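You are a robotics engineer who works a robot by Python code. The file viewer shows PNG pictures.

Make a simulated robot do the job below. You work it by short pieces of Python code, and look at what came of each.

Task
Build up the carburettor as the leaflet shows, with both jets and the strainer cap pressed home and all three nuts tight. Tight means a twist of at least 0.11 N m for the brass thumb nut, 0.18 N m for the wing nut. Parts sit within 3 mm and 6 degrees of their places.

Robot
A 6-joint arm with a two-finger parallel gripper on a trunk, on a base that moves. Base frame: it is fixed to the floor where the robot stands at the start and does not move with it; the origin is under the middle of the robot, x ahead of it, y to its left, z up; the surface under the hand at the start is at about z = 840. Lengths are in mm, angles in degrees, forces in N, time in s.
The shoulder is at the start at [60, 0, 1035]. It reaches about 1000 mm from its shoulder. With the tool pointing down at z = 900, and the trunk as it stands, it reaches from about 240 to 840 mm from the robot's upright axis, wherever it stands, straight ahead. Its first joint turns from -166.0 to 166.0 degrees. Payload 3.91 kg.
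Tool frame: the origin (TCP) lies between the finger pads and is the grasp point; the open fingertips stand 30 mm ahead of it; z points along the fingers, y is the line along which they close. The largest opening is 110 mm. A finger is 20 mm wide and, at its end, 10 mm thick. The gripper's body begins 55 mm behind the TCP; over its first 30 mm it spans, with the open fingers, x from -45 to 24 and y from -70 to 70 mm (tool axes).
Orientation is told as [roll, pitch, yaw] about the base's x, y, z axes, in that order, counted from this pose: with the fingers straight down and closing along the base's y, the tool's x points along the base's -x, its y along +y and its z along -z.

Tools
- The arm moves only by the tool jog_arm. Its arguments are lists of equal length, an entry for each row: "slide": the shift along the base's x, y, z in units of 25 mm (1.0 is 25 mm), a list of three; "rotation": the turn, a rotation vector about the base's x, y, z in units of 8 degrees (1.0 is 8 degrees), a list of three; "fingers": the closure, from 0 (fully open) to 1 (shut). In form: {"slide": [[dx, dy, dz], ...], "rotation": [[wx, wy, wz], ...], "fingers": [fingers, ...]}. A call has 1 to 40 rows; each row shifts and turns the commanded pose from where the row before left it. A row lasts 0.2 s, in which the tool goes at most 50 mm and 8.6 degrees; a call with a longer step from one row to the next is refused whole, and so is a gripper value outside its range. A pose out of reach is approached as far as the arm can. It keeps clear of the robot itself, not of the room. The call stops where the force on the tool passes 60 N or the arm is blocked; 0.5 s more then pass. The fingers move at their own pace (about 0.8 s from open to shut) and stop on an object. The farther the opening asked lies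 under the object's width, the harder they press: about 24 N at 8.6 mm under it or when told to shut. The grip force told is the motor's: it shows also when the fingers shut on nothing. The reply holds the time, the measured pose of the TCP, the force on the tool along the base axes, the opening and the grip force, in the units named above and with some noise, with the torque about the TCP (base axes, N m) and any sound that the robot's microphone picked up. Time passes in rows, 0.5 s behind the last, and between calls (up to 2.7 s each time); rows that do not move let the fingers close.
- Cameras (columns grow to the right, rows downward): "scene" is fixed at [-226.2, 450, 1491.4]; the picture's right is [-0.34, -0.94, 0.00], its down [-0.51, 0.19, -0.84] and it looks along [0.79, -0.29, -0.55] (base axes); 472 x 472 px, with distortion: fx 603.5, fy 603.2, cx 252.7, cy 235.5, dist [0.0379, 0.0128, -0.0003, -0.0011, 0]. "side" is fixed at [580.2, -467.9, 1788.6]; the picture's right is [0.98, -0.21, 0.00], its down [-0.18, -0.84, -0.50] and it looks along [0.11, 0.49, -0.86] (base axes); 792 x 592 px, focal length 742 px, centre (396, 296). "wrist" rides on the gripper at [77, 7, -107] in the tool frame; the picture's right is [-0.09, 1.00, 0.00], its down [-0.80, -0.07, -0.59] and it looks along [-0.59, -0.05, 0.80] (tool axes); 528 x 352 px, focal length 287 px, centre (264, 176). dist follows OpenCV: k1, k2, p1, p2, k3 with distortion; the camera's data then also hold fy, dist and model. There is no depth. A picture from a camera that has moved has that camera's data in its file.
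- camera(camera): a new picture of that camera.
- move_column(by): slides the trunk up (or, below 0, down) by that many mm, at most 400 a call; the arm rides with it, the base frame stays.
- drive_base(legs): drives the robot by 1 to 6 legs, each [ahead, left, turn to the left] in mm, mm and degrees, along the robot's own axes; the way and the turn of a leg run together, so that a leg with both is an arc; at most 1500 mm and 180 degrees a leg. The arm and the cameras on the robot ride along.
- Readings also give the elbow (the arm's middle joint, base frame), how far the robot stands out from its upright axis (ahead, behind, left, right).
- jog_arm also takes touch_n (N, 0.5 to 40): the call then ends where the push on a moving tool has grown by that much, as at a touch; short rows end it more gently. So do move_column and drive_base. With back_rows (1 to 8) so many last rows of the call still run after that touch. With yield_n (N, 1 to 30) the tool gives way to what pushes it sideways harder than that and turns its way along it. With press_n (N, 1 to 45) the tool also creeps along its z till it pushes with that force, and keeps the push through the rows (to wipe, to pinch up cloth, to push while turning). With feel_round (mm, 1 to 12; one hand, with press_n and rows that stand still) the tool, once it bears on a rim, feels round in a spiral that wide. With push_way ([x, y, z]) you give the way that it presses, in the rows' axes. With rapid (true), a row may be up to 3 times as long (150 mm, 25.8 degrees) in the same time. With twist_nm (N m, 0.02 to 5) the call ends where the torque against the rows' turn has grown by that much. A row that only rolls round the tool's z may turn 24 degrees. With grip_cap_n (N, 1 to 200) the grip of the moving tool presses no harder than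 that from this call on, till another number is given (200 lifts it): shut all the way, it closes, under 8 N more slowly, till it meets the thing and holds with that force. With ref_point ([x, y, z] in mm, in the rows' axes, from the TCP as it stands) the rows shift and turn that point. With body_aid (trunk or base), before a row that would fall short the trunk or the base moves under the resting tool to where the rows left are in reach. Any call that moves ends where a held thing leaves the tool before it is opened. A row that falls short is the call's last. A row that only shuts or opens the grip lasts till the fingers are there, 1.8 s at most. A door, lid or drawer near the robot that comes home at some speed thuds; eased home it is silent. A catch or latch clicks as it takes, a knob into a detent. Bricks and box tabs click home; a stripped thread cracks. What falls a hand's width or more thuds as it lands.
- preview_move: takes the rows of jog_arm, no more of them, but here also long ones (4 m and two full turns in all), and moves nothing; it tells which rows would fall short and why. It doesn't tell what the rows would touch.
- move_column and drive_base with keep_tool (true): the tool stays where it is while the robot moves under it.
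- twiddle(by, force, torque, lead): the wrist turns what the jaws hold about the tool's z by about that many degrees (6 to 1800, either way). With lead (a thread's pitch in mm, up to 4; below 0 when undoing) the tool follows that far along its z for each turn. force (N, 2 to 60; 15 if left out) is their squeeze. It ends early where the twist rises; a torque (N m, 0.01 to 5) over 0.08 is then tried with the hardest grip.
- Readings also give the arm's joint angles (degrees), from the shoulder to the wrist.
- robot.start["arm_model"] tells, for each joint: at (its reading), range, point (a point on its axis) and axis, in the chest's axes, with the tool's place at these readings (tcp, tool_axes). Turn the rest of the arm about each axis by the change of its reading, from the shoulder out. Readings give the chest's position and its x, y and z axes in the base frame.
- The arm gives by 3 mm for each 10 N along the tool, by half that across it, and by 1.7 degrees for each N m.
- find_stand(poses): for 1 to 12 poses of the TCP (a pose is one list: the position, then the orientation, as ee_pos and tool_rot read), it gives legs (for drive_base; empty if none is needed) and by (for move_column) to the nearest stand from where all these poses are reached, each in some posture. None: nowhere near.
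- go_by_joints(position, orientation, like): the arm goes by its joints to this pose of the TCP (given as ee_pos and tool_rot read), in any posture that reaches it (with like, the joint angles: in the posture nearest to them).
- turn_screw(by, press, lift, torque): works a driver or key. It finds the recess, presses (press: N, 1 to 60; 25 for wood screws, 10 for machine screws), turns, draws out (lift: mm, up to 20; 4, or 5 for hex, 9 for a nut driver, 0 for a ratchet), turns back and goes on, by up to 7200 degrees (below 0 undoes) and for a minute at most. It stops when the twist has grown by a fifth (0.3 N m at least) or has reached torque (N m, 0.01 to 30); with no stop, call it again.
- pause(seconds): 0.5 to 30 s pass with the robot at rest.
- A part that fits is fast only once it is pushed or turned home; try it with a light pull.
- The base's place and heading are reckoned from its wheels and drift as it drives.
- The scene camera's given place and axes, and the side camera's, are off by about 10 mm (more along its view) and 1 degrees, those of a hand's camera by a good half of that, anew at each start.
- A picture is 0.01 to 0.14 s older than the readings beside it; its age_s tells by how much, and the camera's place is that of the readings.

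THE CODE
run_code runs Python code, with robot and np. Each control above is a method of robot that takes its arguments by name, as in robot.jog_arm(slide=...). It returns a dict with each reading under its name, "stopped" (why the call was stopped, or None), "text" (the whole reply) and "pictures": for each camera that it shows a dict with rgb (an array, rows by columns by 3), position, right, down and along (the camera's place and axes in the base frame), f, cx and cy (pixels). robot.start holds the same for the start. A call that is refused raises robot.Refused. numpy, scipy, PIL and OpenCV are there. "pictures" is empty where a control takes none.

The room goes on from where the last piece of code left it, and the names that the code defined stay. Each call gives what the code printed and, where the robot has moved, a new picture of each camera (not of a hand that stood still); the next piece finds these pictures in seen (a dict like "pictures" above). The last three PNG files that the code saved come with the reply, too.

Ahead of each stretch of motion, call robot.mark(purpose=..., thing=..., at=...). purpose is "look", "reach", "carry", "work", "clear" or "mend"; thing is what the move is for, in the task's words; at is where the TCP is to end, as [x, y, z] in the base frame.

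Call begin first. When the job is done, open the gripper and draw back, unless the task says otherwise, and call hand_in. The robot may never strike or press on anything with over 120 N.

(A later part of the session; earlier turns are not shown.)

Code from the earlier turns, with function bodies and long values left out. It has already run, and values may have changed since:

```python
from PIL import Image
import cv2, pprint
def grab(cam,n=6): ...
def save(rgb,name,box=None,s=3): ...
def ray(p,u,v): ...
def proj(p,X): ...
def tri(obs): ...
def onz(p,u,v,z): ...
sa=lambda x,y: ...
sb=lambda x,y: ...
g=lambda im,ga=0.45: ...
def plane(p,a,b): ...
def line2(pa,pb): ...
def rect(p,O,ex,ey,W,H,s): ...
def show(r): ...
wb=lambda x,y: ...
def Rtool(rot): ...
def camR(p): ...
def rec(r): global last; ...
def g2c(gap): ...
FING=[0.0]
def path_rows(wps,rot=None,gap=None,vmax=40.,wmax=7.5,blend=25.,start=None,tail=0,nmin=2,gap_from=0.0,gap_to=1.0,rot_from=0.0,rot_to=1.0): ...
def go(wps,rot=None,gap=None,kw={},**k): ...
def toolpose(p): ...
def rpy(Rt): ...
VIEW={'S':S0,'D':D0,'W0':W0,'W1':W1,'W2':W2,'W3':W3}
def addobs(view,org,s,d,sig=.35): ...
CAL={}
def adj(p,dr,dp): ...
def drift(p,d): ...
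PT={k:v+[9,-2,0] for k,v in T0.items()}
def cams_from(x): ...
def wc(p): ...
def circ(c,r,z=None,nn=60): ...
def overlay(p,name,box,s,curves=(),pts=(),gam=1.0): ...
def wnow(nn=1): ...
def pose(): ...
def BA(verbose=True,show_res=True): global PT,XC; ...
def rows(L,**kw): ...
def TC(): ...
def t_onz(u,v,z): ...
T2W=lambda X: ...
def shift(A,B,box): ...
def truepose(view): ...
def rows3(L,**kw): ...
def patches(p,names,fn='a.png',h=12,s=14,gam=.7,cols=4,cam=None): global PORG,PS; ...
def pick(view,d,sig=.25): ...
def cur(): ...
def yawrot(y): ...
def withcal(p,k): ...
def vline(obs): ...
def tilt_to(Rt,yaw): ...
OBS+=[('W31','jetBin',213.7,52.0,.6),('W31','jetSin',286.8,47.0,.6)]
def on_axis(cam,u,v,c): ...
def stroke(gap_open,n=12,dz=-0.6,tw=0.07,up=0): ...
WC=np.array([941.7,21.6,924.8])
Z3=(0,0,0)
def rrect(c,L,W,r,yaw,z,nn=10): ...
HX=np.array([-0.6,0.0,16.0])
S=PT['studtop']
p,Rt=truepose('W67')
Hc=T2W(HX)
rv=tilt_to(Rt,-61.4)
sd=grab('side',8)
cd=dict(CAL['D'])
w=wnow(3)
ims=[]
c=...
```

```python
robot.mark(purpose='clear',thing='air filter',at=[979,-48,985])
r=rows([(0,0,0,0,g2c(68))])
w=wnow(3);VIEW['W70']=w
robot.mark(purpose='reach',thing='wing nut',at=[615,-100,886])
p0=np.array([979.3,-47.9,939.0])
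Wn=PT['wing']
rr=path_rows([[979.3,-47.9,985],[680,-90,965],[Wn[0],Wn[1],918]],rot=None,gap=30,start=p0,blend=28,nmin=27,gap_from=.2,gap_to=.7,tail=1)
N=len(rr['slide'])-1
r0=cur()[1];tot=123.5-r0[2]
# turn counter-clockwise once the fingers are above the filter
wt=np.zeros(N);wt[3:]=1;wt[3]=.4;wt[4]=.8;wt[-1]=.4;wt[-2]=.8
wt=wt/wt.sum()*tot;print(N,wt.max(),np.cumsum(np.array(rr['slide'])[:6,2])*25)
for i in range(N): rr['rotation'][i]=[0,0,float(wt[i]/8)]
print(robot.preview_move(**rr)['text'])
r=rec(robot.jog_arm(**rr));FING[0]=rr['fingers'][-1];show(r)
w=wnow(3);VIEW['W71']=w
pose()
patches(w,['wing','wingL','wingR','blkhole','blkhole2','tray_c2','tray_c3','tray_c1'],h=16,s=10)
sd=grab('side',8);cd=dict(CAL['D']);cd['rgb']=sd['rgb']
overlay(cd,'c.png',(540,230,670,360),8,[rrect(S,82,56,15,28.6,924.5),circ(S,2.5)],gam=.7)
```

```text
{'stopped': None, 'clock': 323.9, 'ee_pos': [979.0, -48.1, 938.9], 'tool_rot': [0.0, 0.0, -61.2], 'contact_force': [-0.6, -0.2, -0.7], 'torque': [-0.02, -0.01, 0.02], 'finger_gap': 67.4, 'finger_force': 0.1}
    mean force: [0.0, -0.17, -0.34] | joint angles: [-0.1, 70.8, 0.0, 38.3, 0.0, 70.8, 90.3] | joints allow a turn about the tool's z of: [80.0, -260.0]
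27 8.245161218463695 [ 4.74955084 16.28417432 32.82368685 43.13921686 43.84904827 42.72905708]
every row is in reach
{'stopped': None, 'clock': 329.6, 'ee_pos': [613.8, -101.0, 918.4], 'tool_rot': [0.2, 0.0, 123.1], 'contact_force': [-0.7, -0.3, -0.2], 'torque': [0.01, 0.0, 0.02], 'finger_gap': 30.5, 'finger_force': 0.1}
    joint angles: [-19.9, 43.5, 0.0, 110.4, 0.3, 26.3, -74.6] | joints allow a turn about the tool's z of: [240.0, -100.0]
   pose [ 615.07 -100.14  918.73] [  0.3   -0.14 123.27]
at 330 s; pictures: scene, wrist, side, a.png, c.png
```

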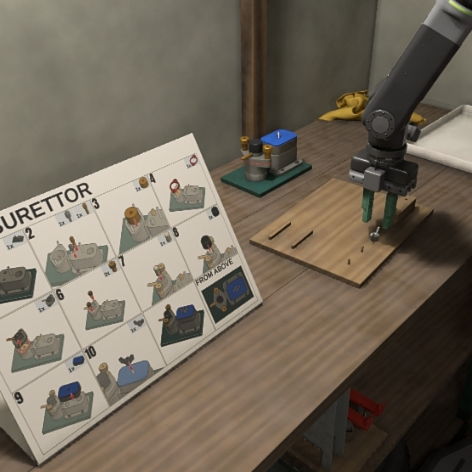

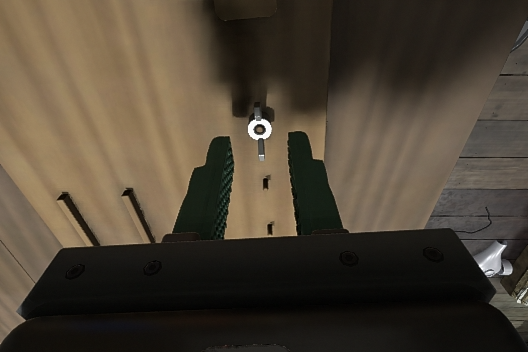

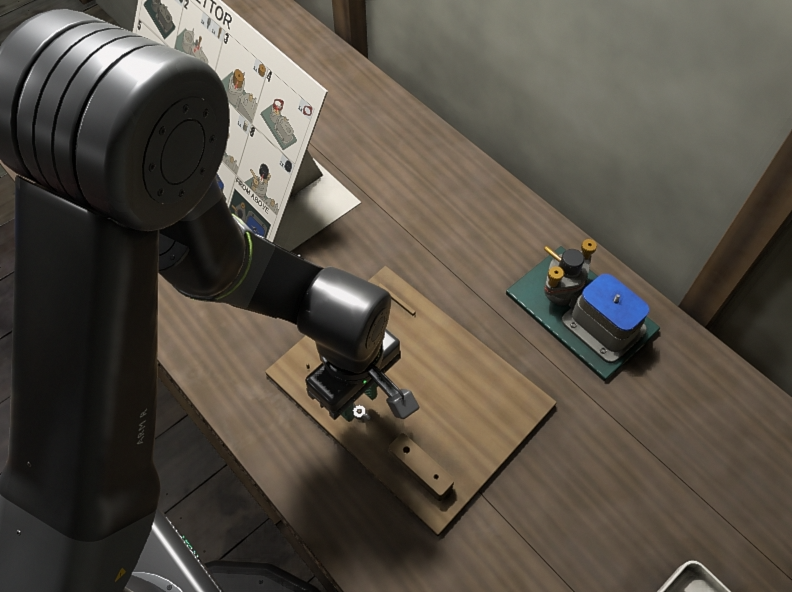

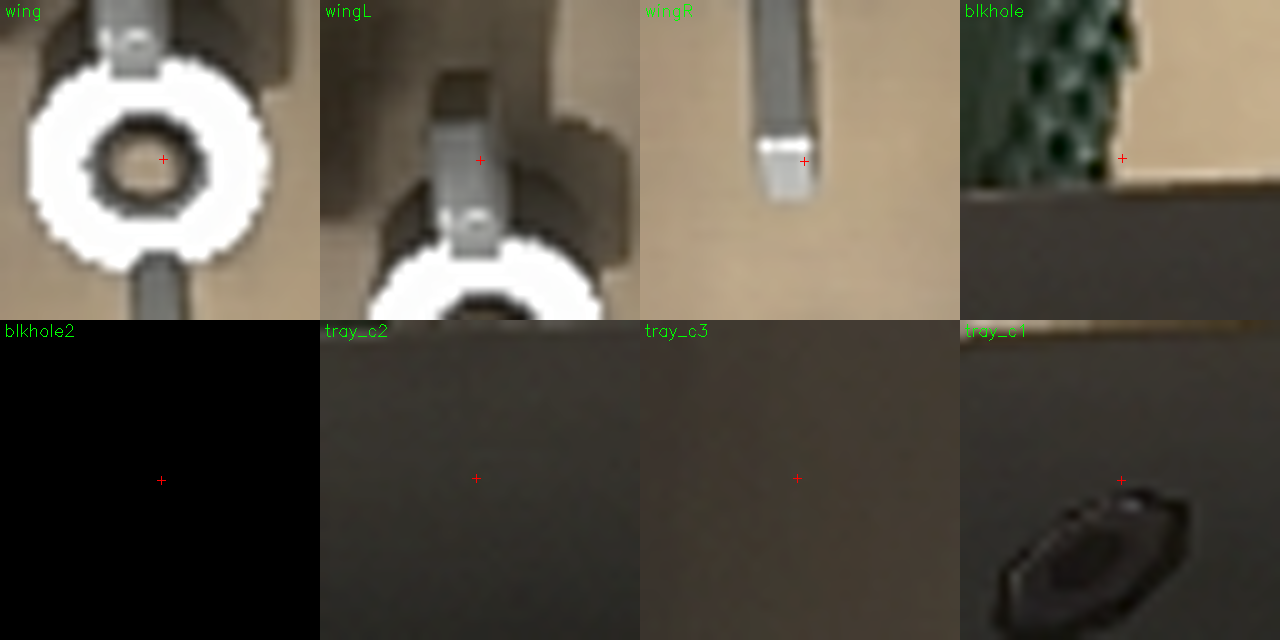

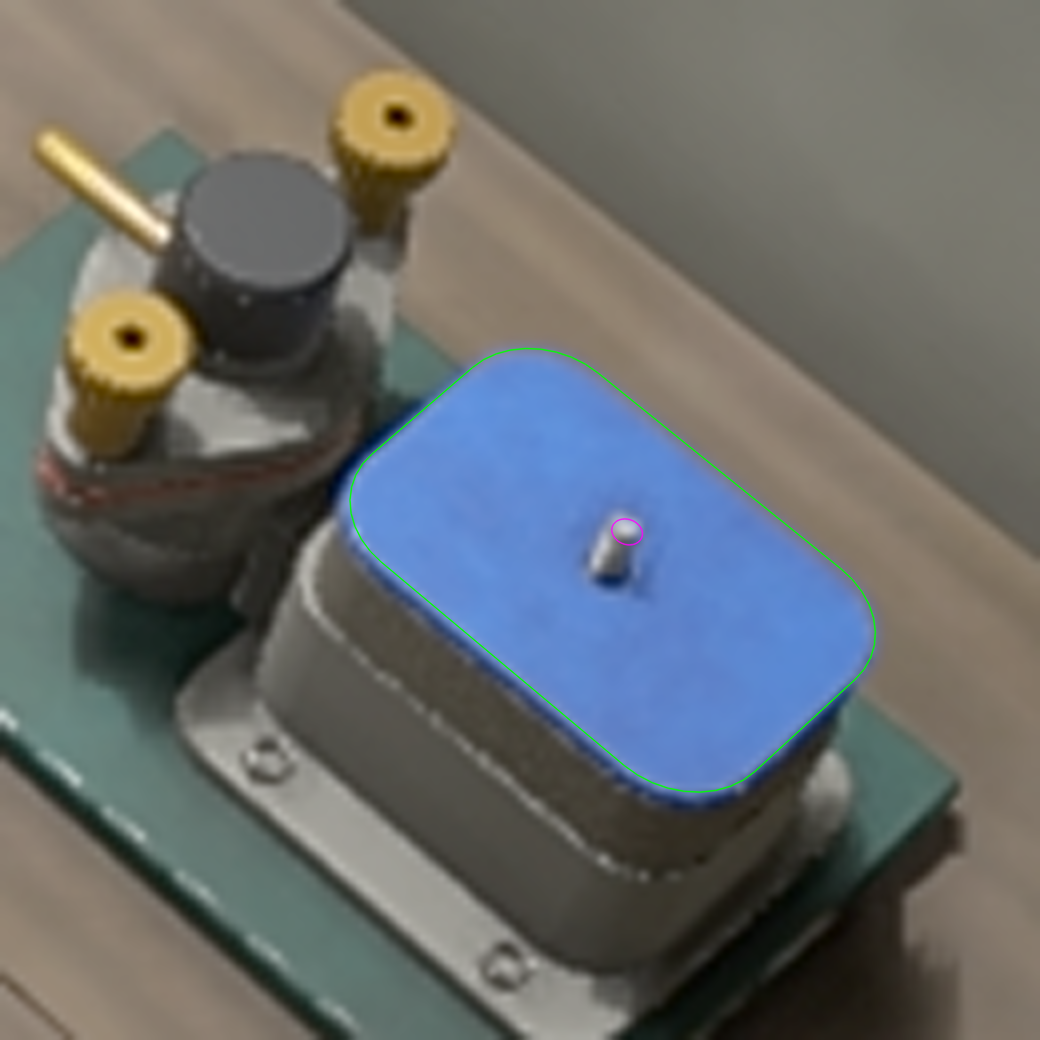

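```python
pick('W71',{'wing':(147,165),'wingL':(469,166),'wingR':(788,171)})
BA(['wing'],False)
p,Rt=truepose('W71');print(p.round(2),np.round(rpy(Rt),2))
Wn=PT['wing'];d=np.array([Wn[0],Wn[1],Wn[2]+21.4])-p;print(d)
rv=tilt_to(Rt,123.5)
if np.linalg.norm(d[:2])<3:
    r=rows3([((d[0]*.6,d[1]*.6,d[2]*.25),rv,g2c(27)),((d[0]*.4,d[1]*.4,d[2]*.4),Z3,None),((0,0,d[2]*.23),Z3,None),((0,0,d[2]*.12),Z3,None),((0,0,0),Z3,None)])
    w=wnow(3);VIEW['W72']=w
    pose()
    tc=TC();tc['rgb']=w['rgb']
    overlay(tc,'b.png',(226,115,296,200),11,[circ([0,0,21.4],7.5),circ([0,0,21.4],3.3),circ([0,0,34.2],7.5)],pts=[[16,0,12.6],[-16,0,12.6]],gam=.7)
```

```text
mount [-0.12  0.47 -0.56  0.83 -2.76 -8.49] [0.06 0.05 0.05 0.16 0.33 0.47] drift [ 6.23 -5.52 -0.41 -0.51  0.28  0.04] fing [-0.77  1.1  -0.72  0.1 ] cost 183.3 n 594
wing [615.2 -99.6 864.7] [0.3 0.3 0.5]
[ 615.3  -100.13  918.5 ] [ 3.200e-01 -1.200e-01  1.233e+02]
[ -0.06019548   0.5433588  -32.40773542]
{'stopped': None, 'clock': 330.7, 'ee_pos': [614.3, -99.2, 885.5], 'tool_rot': [-0.2, 0.2, 123.4], 'contact_force': [-0.1, -0.1, -0.2], 'torque': [0.02, -0.01, 0.05], 'finger_gap': 26.5, 'finger_force': 0.0}
    joint angles: [-20.3, 48.6, 0.0, 110.6, -0.5, 20.6, -73.6] | joints allow a turn about the tool's z of: [240.0, -100.0]
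   pose [614.92 -99.22 885.6 ] [-4.0000e-02  3.0000e-02  1.2333e+02]
at 331 s; pictures: scene, wrist, side, b.png
```

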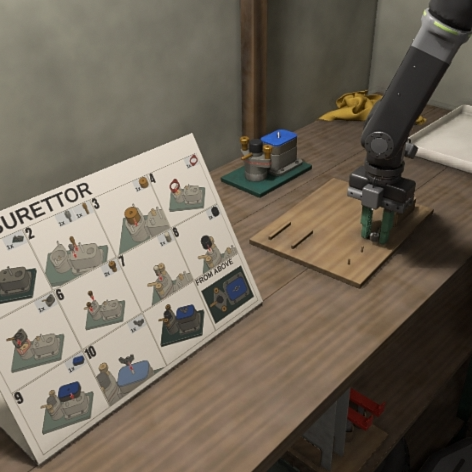

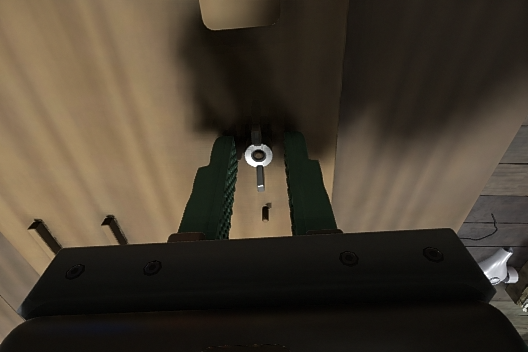

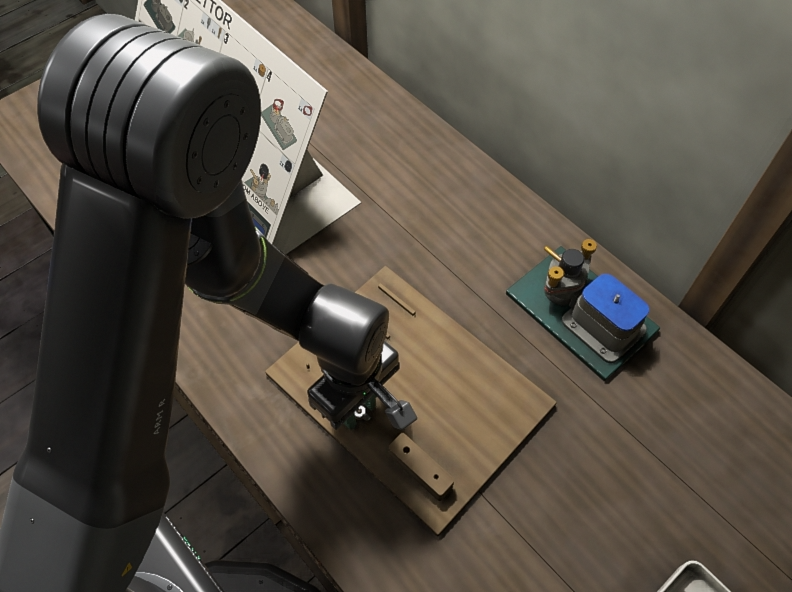

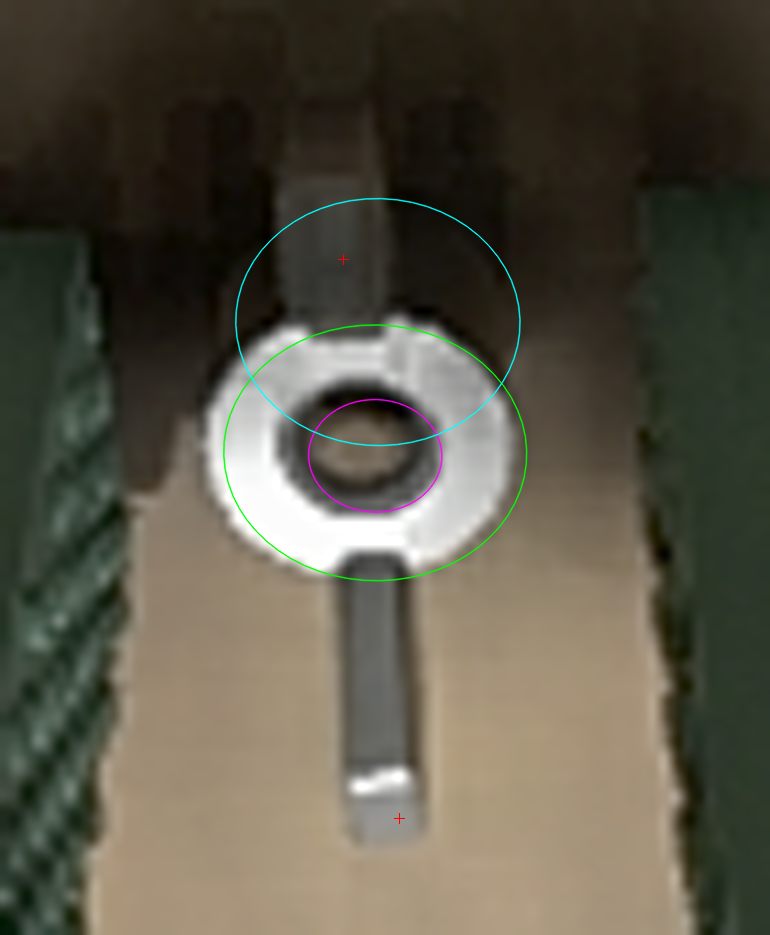

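```python
r=rows([(0.9,0,0.2,0,g2c(23)),(0,0,0,0,None),(0,0,0,0,1.0)])
w=wnow(3);VIEW['W73']=w
tc=TC();tc['rgb']=w['rgb']
overlay(tc,'c.png',(226,115,296,200),11,[circ([0,0,21.4],7.5),circ([0,0,21.4],3.3),circ([0,0,34.2],7.5)],pts=[[16,0,12.6],[-16,0,12.6]],gam=.7)
if 12<r['finger_gap']<17:
    robot.mark(purpose='carry',thing='wing nut',at=[979.6,-48.4,962])
    p0=np.array([615.2,-99.6,886.0]);S=PT['studtop']
    r=go([[615.2,-99.6,935],[760,-79,985],[S[0],S[1],994],[S[0],S[1],978]],start=p0,rot=[0,0,123.5],blend=18,tail=1)
    w=wnow(3);VIEW['W74']=w
    pose()
    patches(w,['studtop','nutNtop','nutFtop','bolt1','bolt2','pl3','pl1','pl2'],h=12,s=13,cols=4)
    tc=TC();tc['rgb']=w['rgb']
    overlay(tc,'b.png',(226,105,296,200),10,[circ([0,0,21.4],7.5),circ([0,0,21.4],3.3),circ([0,0,34.2],7.5)],pts=[[16,0,12.6],[-16,0,12.6]],gam=.7)
```

```text
{'stopped': None, 'clock': 331.7, 'ee_pos': [615.1, -99.8, 884.1], 'tool_rot': [-0.1, 0.3, 123.4], 'contact_force': [0.8, -0.3, 1.8], 'torque': [-0.01, -0.02, -0.01], 'finger_gap': 14.0, 'finger_force': 24.3}
    mean force: [0.11, 0.04, 1.57] | joint angles: [-20.2, 48.6, 0.0, 110.4, -0.6, 20.9, -73.7] | joints allow a turn about the tool's z of: [240.0, -100.0]
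{'stopped': None, 'clock': 335.1, 'ee_pos': [979.1, -47.6, 978.6], 'tool_rot': [-0.2, 0.1, 123.4], 'contact_force': [0.0, 0.6, -0.3], 'torque': [-0.03, 0.02, 0.0], 'finger_gap': 14.0, 'finger_force': 23.4}
    joint angles: [-0.1, 68.1, 0.0, 37.3, -0.2, 74.4, -94.3] | joints allow a turn about the tool's z of: [260.0, -70.0]
   pose [979.24 -47.95 979.07] [-2.0000e-02  9.0000e-02  1.2326e+02]
at 335 s; pictures: scene, wrist, side, c.png, a.png, b.png
```

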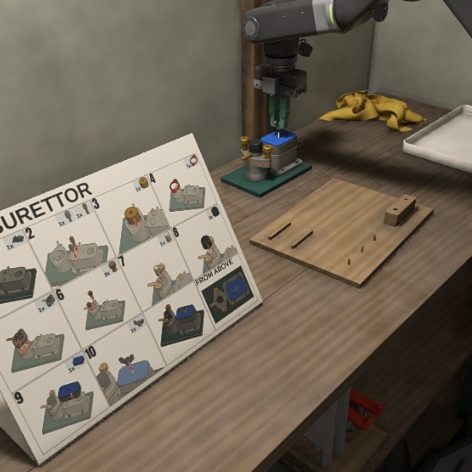

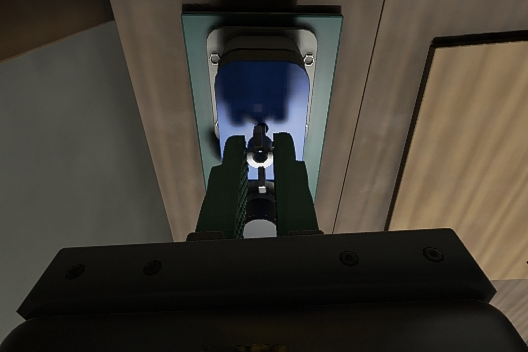

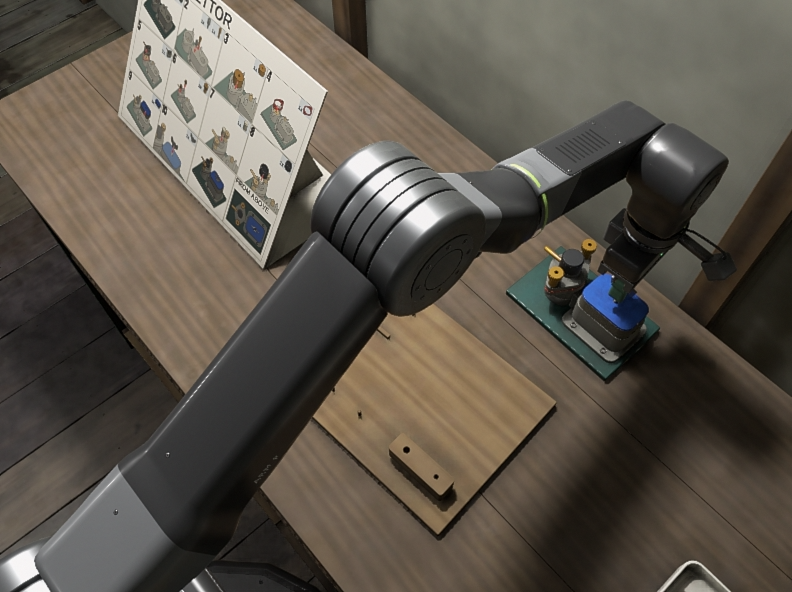

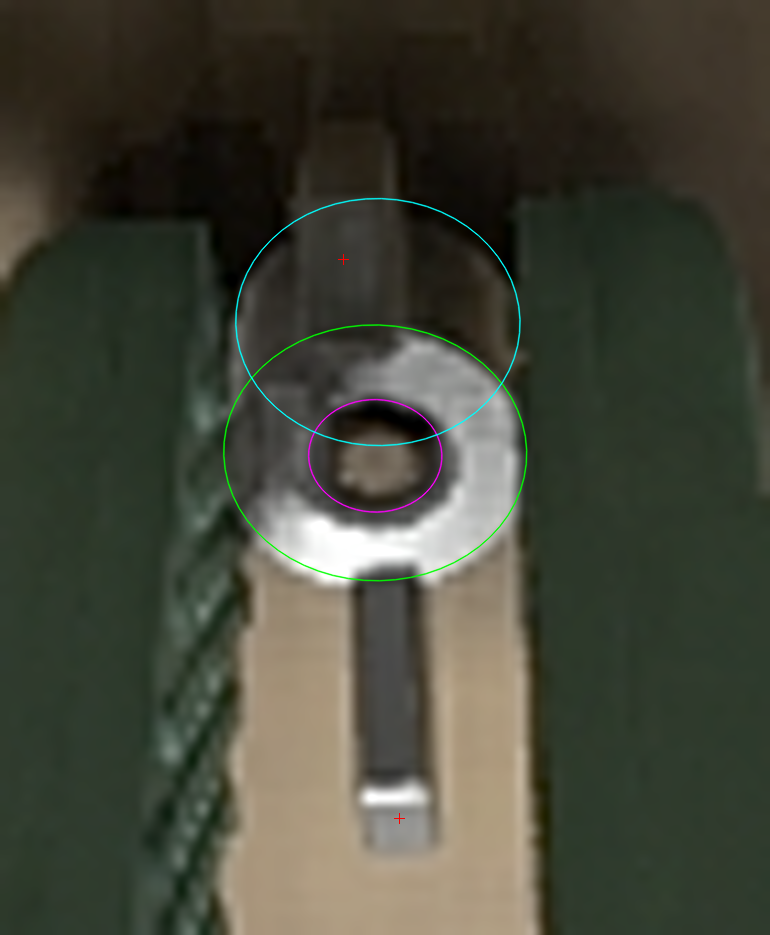

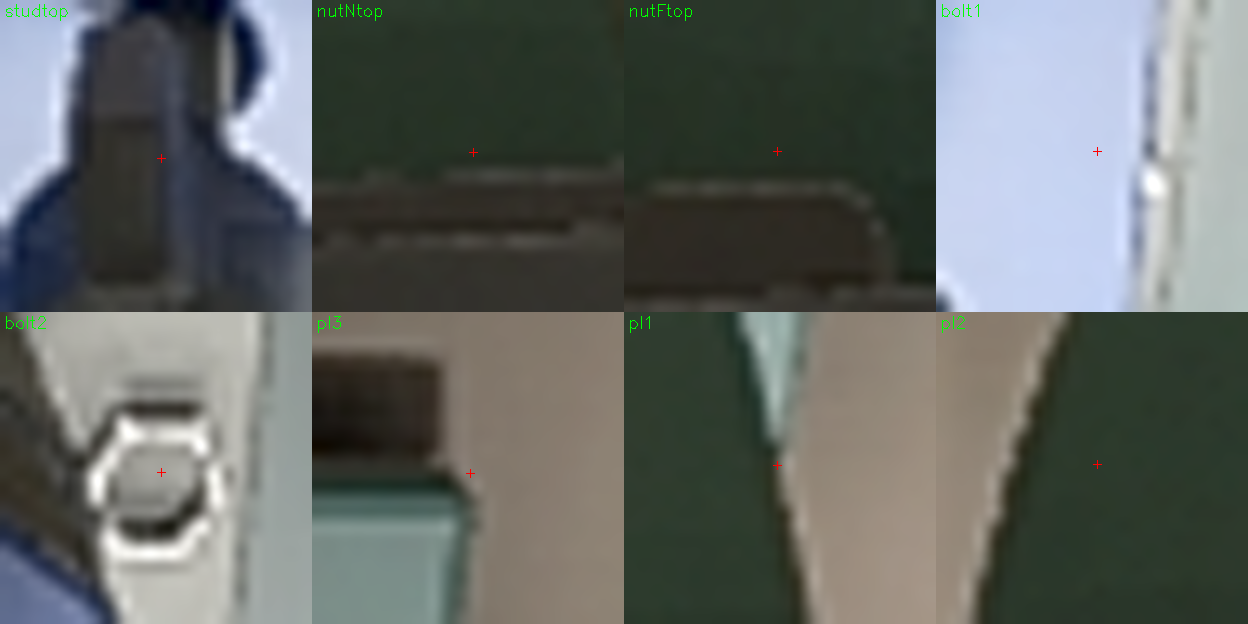

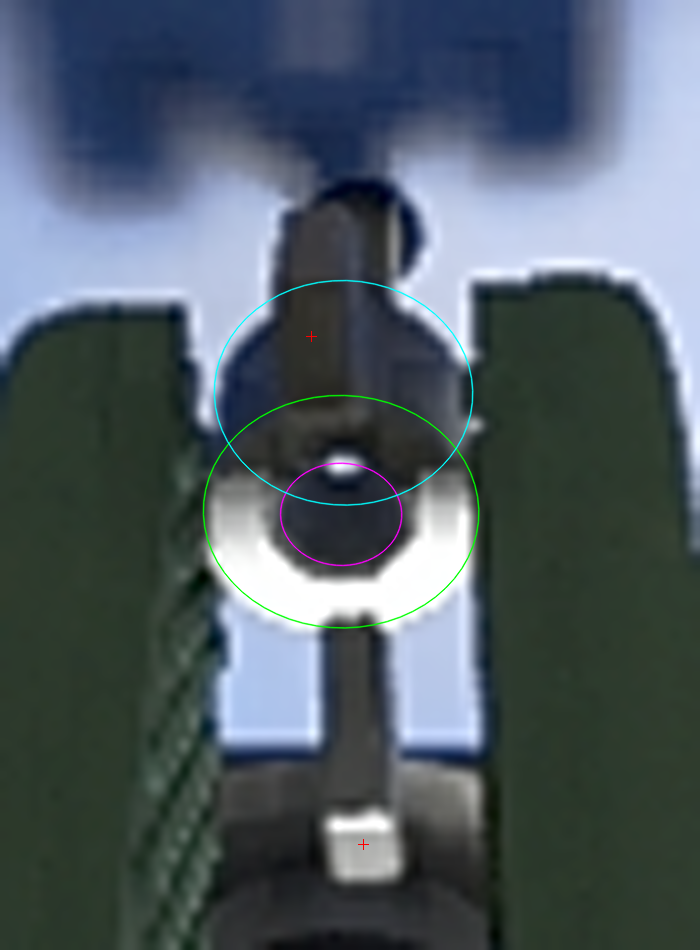

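```python
pick('W74',{'bolt2':(155,489)},sig=.3);pick('W74',{'pl3':(469,501)},sig=.5)
BA(False,False)
p,Rt=truepose('W74');print(p.round(2),np.round(rpy(Rt),2),'nut bottom',T2W([0,0,33.5]).round(2),PT['studtop'].round(2))
c=dict(CAL['W74']);c['rgb']=w['rgb'];S=PT['studtop']
nn=np.array([.878,.479,0])
overlay(c,'b.png',(190,20,330,150),8,[circ(S,3.7,924.3),rrect(S,82,56,15,28.6,923.5),circ(S,2.5)],pts=[PT['bolt2'],PT['bolt2']+71*nn],gam=.6)
sd=grab('side',8);cd=dict(CAL['D']);cd['rgb']=sd['rgb']
sc=grab('scene',8);cc=dict(CAL['S']);cc['rgb']=sc['rgb']
overlay(cc,'c.png',(255,105,305,155),16,[circ(S,2.5),circ(T2W([0,0,33.5]),7.5)],gam=.6)
```

```text
mount [-0.12  0.48 -0.57  0.82 -2.78 -8.48] [0.06 0.05 0.05 0.16 0.33 0.47] drift [ 6.23 -5.59 -0.41 -0.5   0.26  0.04] fing [-0.77  1.11 -0.68  0.09] cost 184.3 n 598
[979.64 -49.02 979.17] [-1.0000e-02  1.2000e-01  1.2327e+02] nut bottom [979.68 -49.07 945.67] [979.52 -48.3  935.34]
at 335 s; pictures: b.png, c.png
```

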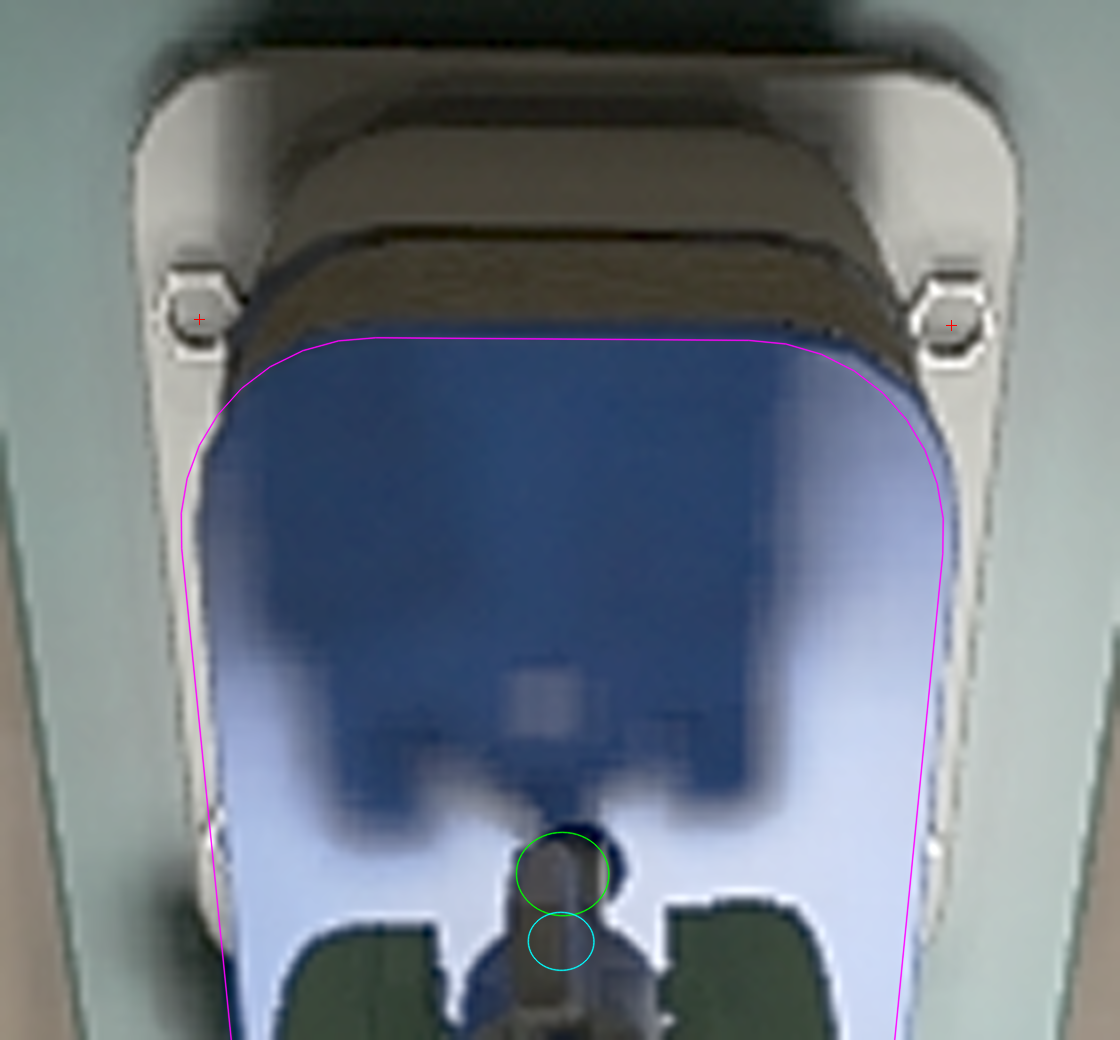

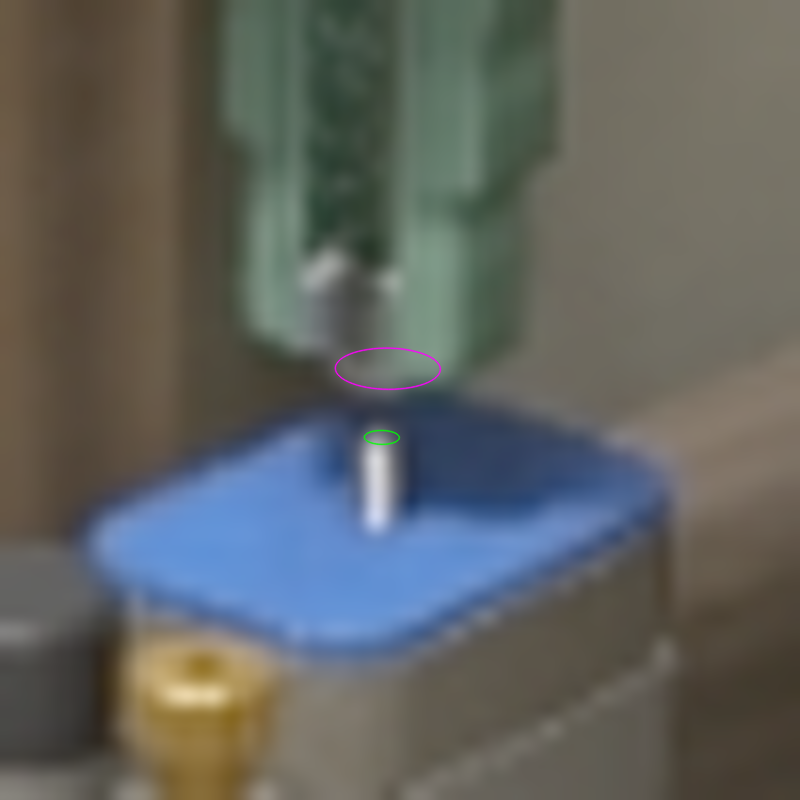

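```python
w70=VIEW['W70'];tc=TC();tc['rgb']=w70['rgb']
overlay(tc,'a.png',(243,148,279,188),24,[circ([-0.6,0,16],3.75),circ([-0.6,0,16],3.0),circ([-0.6,0,4.3],3.0)],gam=.7)
tc=TC();tc['rgb']=VIEW['W74']['rgb']
hole=t_onz(262.4,128.2,979.2-923.6);print(hole)
overlay(tc,'b.png',(243,112,279,152),24,[circ(hole,3.75),circ(hole,3.0),circ(hole-[0,0,11.7],3.0)],gam=.6)
```

```text
[-0.45851141  1.06326062 55.6       ]
at 335 s; pictures: a.png, b.png
```

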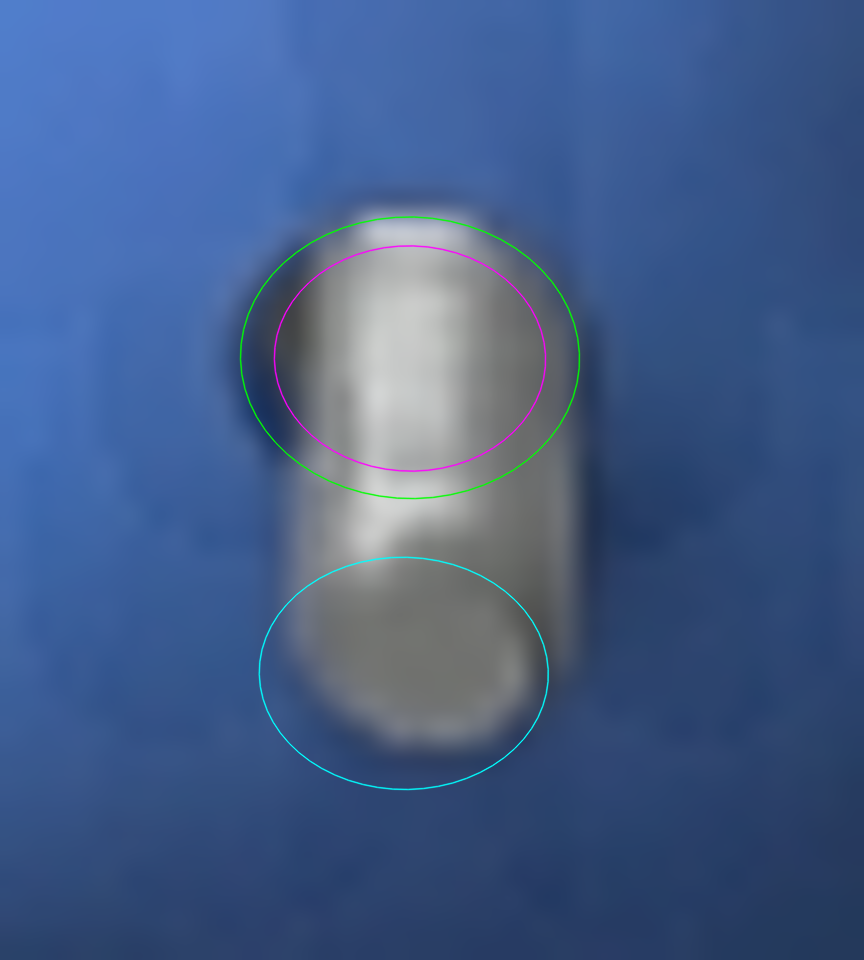

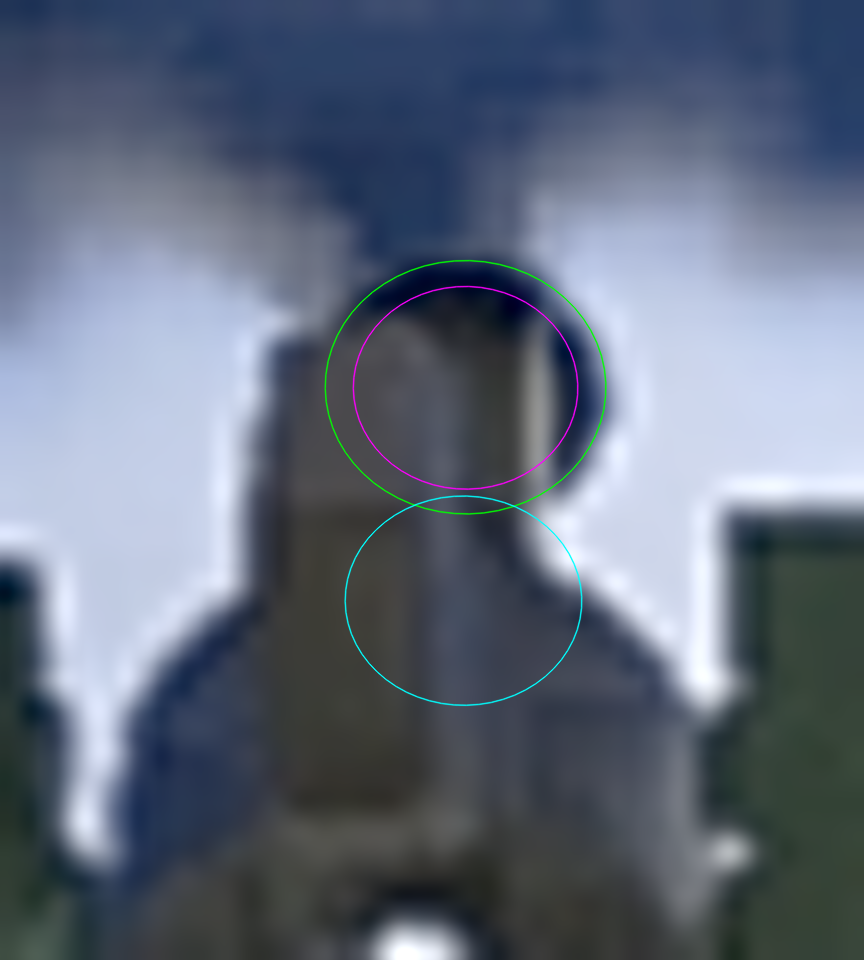

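```python
rv=tilt_to(Rt,123.4)
r=rows3([((-0.45,0.7,-3.5),rv,None),((0,0,-3.5),Z3,None),((0,0,-2.5),Z3,None),((0,0,-2),Z3,None),((0,0,-2),Z3,None),((0,0,-2),Z3,None),((0,0,-1.5),Z3,None),((0,0,-1.5),Z3,None),((0,0,-1.0),Z3,None)],touch_n=3)
w=wnow(3);VIEW['W75']=w
pose()
patches(w,['bolt2','pl3'],h=12,s=13,cols=2)
tc=TC();tc['rgb']=w['rgb']
overlay(tc,'b.png',(226,105,296,200),10,[circ([0,0,20.8],7.5),circ([0,0,20.8],3.3),circ([0,0,33.5],7.5)],pts=[[16,0,12.],[-16,0,12.]],gam=.6)
```

```text
{'stopped': "stopped in row 9: the force on the tool changed by as much as was asked; the commanded pose now lies on the row's line, as far along as the tool got", 'clock': 337.5, 'ee_pos': [979.5, -48.2, 962.6], 'tool_rot': [-0.2, -0.2, 123.8], 'contact_force': [-2.7, -0.9, 0.9], 'torque': [-0.06, 0.05, -0.02], 'finger_gap': 14.0, 'finger_force': 23.7}
    joint angles: [0.0, 69.3, 0.0, 37.7, 0.2, 72.7, -94.9] | joints allow a turn about the tool's z of: [260.0, -70.0] | stopped in row 9: the force on the tool changed by as much as was asked; the commanded pose now lies on the row's line, as far along as the tool got
   pose [979.52 -48.27 962.53] [-6.0000e-02 -2.1000e-01  1.2391e+02]
at 338 s; pictures: scene, wrist, side, a.png, b.png
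```

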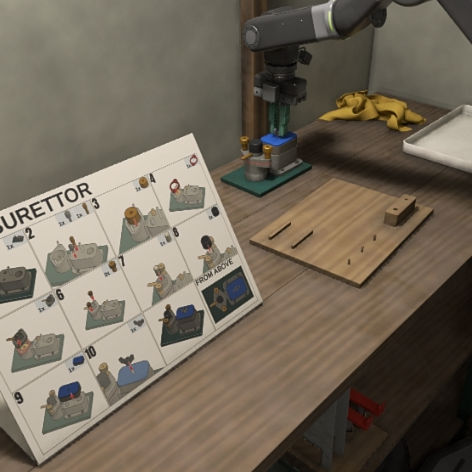

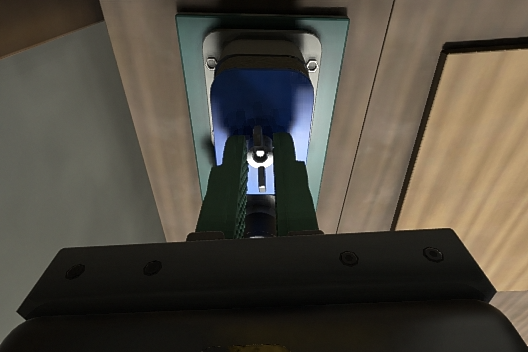

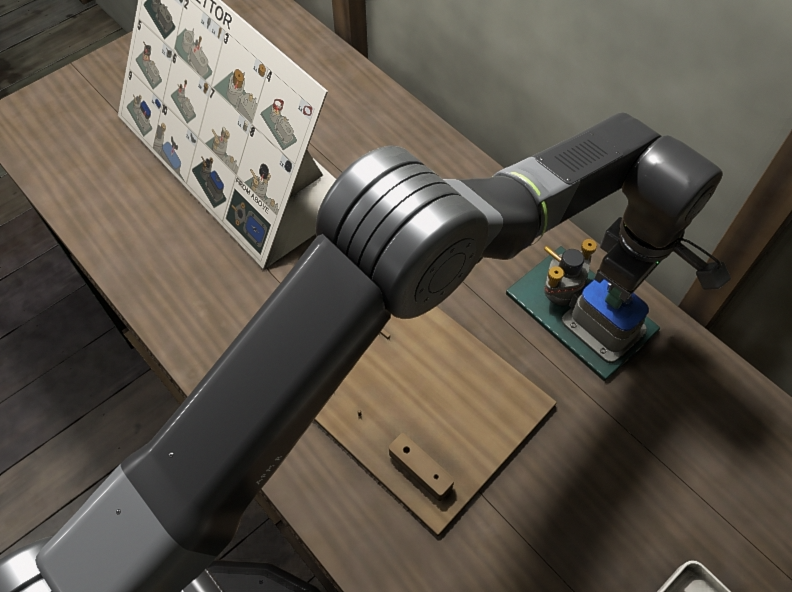

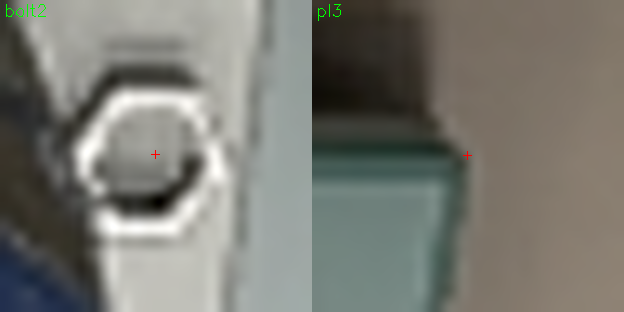

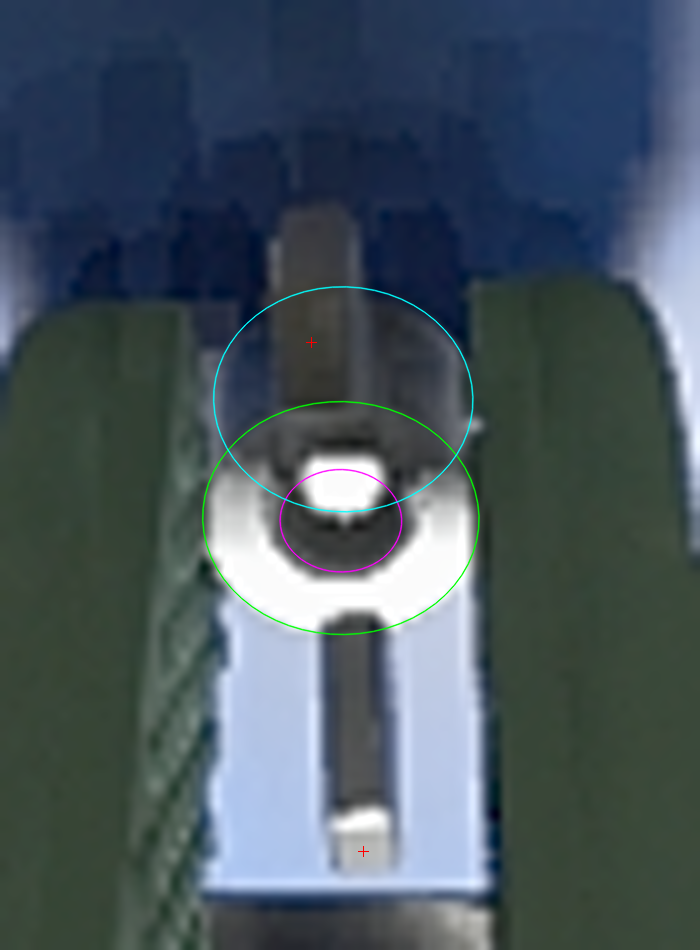

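```python
robot.mark(purpose='work',thing='wing nut',at=[979.5,-48.3,958])
r=rows([(-0.6,-0.2,0,-7,None),(0,0,0,-18,None)]+[(0,0,0,-23.5,None)]*9+[(0,0,0,-16,None),(0,0,0,-7,None)],press_n=4,twist_nm=0.09)
w=wnow(3);VIEW['W76']=w
pose()
tc=TC();tc['rgb']=w['rgb']
overlay(tc,'b.png',(226,105,296,200),10,[circ([0,0,20.8],7.5),circ([0,0,20.8],3.3),circ([0,0,33.5],7.5)],pts=[[16,0,12.],[-16,0,12.]],gam=.6)
```

```text
{'stopped': None, 'clock': 340.8, 'ee_pos': [979.0, -47.8, 960.4], 'tool_rot': [-0.2, 0.1, -135.8], 'contact_force': [1.0, 0.3, 4.2], 'torque': [-0.02, -0.02, 0.05], 'finger_gap': 14.0, 'finger_force': 23.9}
    joint angles: [-0.1, 69.4, 0.0, 37.6, 0.2, 72.8, 164.7] | joints allow a turn about the tool's z of: [0.0, -330.0]
   pose [979.83 -47.02 960.9 ] [-5.0000e-02  5.0000e-02 -1.3573e+02]
at 341 s; pictures: scene, wrist, side, b.png
```

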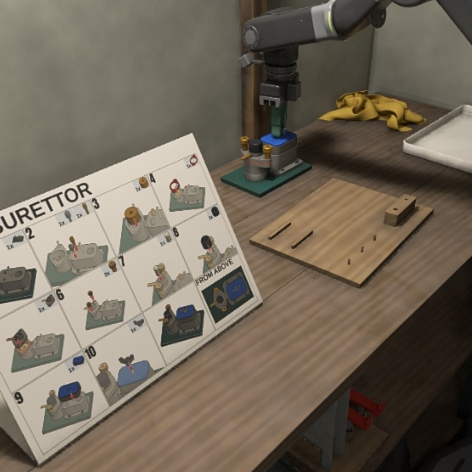

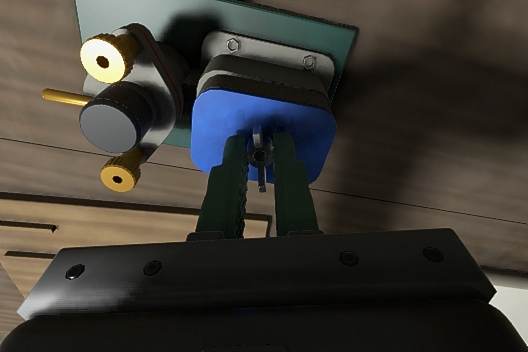

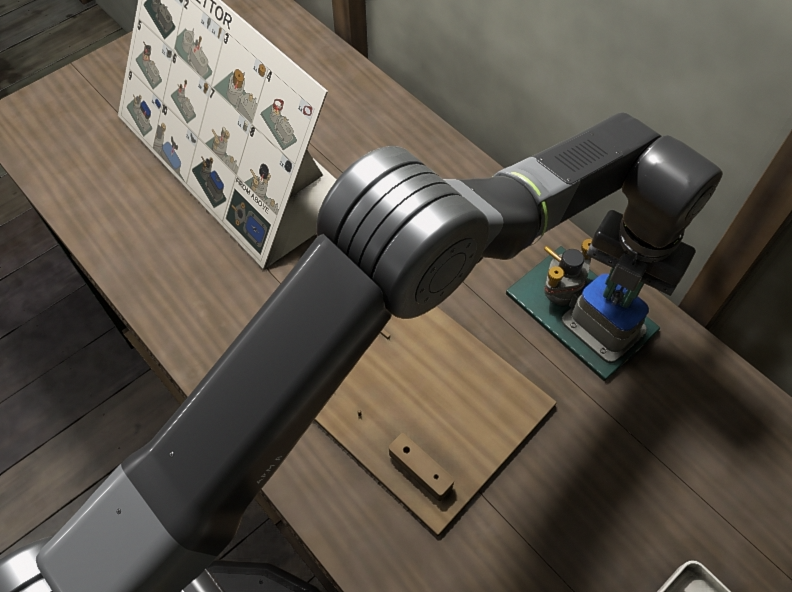

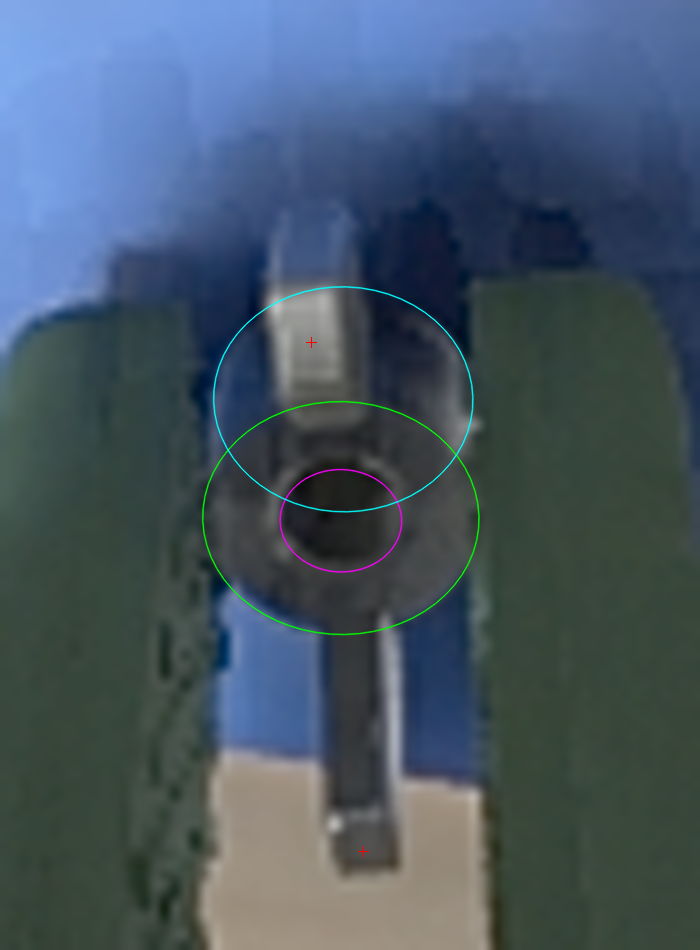

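```python
HT=[10,20,23.5,23.5,23.5,23.5,23.5,22,10.5]
def wback(up=0.):
    pre=[(0,0,up,0,None)] if up else []
    return rows(pre+[(0,0,0,0,g2c(47))]+[(0,0,0,a,None) for a in HT])
def wfwd(tw=0.08):
    return rows([(0,0,0,0,1.0)]+[(0,0,-0.25 if i in (0,8) else 0,-a,None) for i,a in enumerate(HT)],twist_nm=tw)
ims=[]
for i in range(2):
    r=wback(1.6 if i==0 else 0)
    w=wnow(2);ims.append(cv2.resize(g(w['rgb'][105:205,200:320],.6),None,fx=5,fy=5,interpolation=cv2.INTER_CUBIC))
    if r['stopped']:break
    r=wfwd()
    w=wnow(2);ims.append(cv2.resize(g(w['rgb'][105:205,200:320],.6),None,fx=5,fy=5,interpolation=cv2.INTER_CUBIC))
    if r['stopped'] or not 12.5<r['finger_gap']<15.5:break
while len(ims)<4:ims.append(ims[0]*0)
Image.fromarray(np.vstack([np.hstack(ims[:2]),np.hstack(ims[2:])])).save('a.png')
VIEW['W77']=w
```

```text
{'stopped': None, 'clock': 343.8, 'ee_pos': [979.0, -47.5, 959.9], 'tool_rot': [-0.1, 0.1, 44.5], 'contact_force': [-0.6, 1.4, -0.2], 'torque': [-0.01, 0.04, 0.01], 'finger_gap': 47.1, 'finger_force': 0.1}
    joint angles: [-0.2, 69.4, 0.0, 37.6, -0.2, 72.8, -15.3] | joints allow a turn about the tool's z of: [180.0, -150.0]
{'stopped': None, 'clock': 346.7, 'ee_pos': [979.9, -48.1, 960.9], 'tool_rot': [-0.1, -0.1, -136.0], 'contact_force': [3.4, 2.9, 0.2], 'torque': [0.11, -0.05, 0.03], 'finger_gap': 14.2, 'finger_force': 24.3}
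    joint angles: [-0.1, 69.4, 0.0, 37.7, 0.2, 72.8, 165.1] | joints allow a turn about the tool's z of: [0.0, -330.0]
{'stopped': None, 'clock': 350.1, 'ee_pos': [980.4, -48.7, 961.7], 'tool_rot': [-0.1, 0.1, 44.3], 'contact_force': [0.3, 0.4, -0.5], 'torque': [0.0, 0.01, 0.01], 'finger_gap': 46.7, 'finger_force': 0.0}
    joint angles: [-0.1, 69.3, 0.0, 37.7, -0.1, 72.8, -15.3] | joints allow a turn about the tool's z of: [180.0, -150.0]
{'stopped': None, 'clock': 352.9, 'ee_pos': [979.9, -47.7, 960.0], 'tool_rot': [-0.2, 0.0, -135.7], 'contact_force': [1.4, 0.7, 0.4], 'torque': [0.0, -0.05, 0.03], 'finger_gap': 14.1, 'finger_force': 24.2}
    joint angles: [-0.1, 69.3, 0.0, 37.7, 0.2, 72.9, 164.6] | joints allow a turn about the tool's z of: [0.0, -330.0]
at 353 s; pictures: scene, wrist, side, a.png
```

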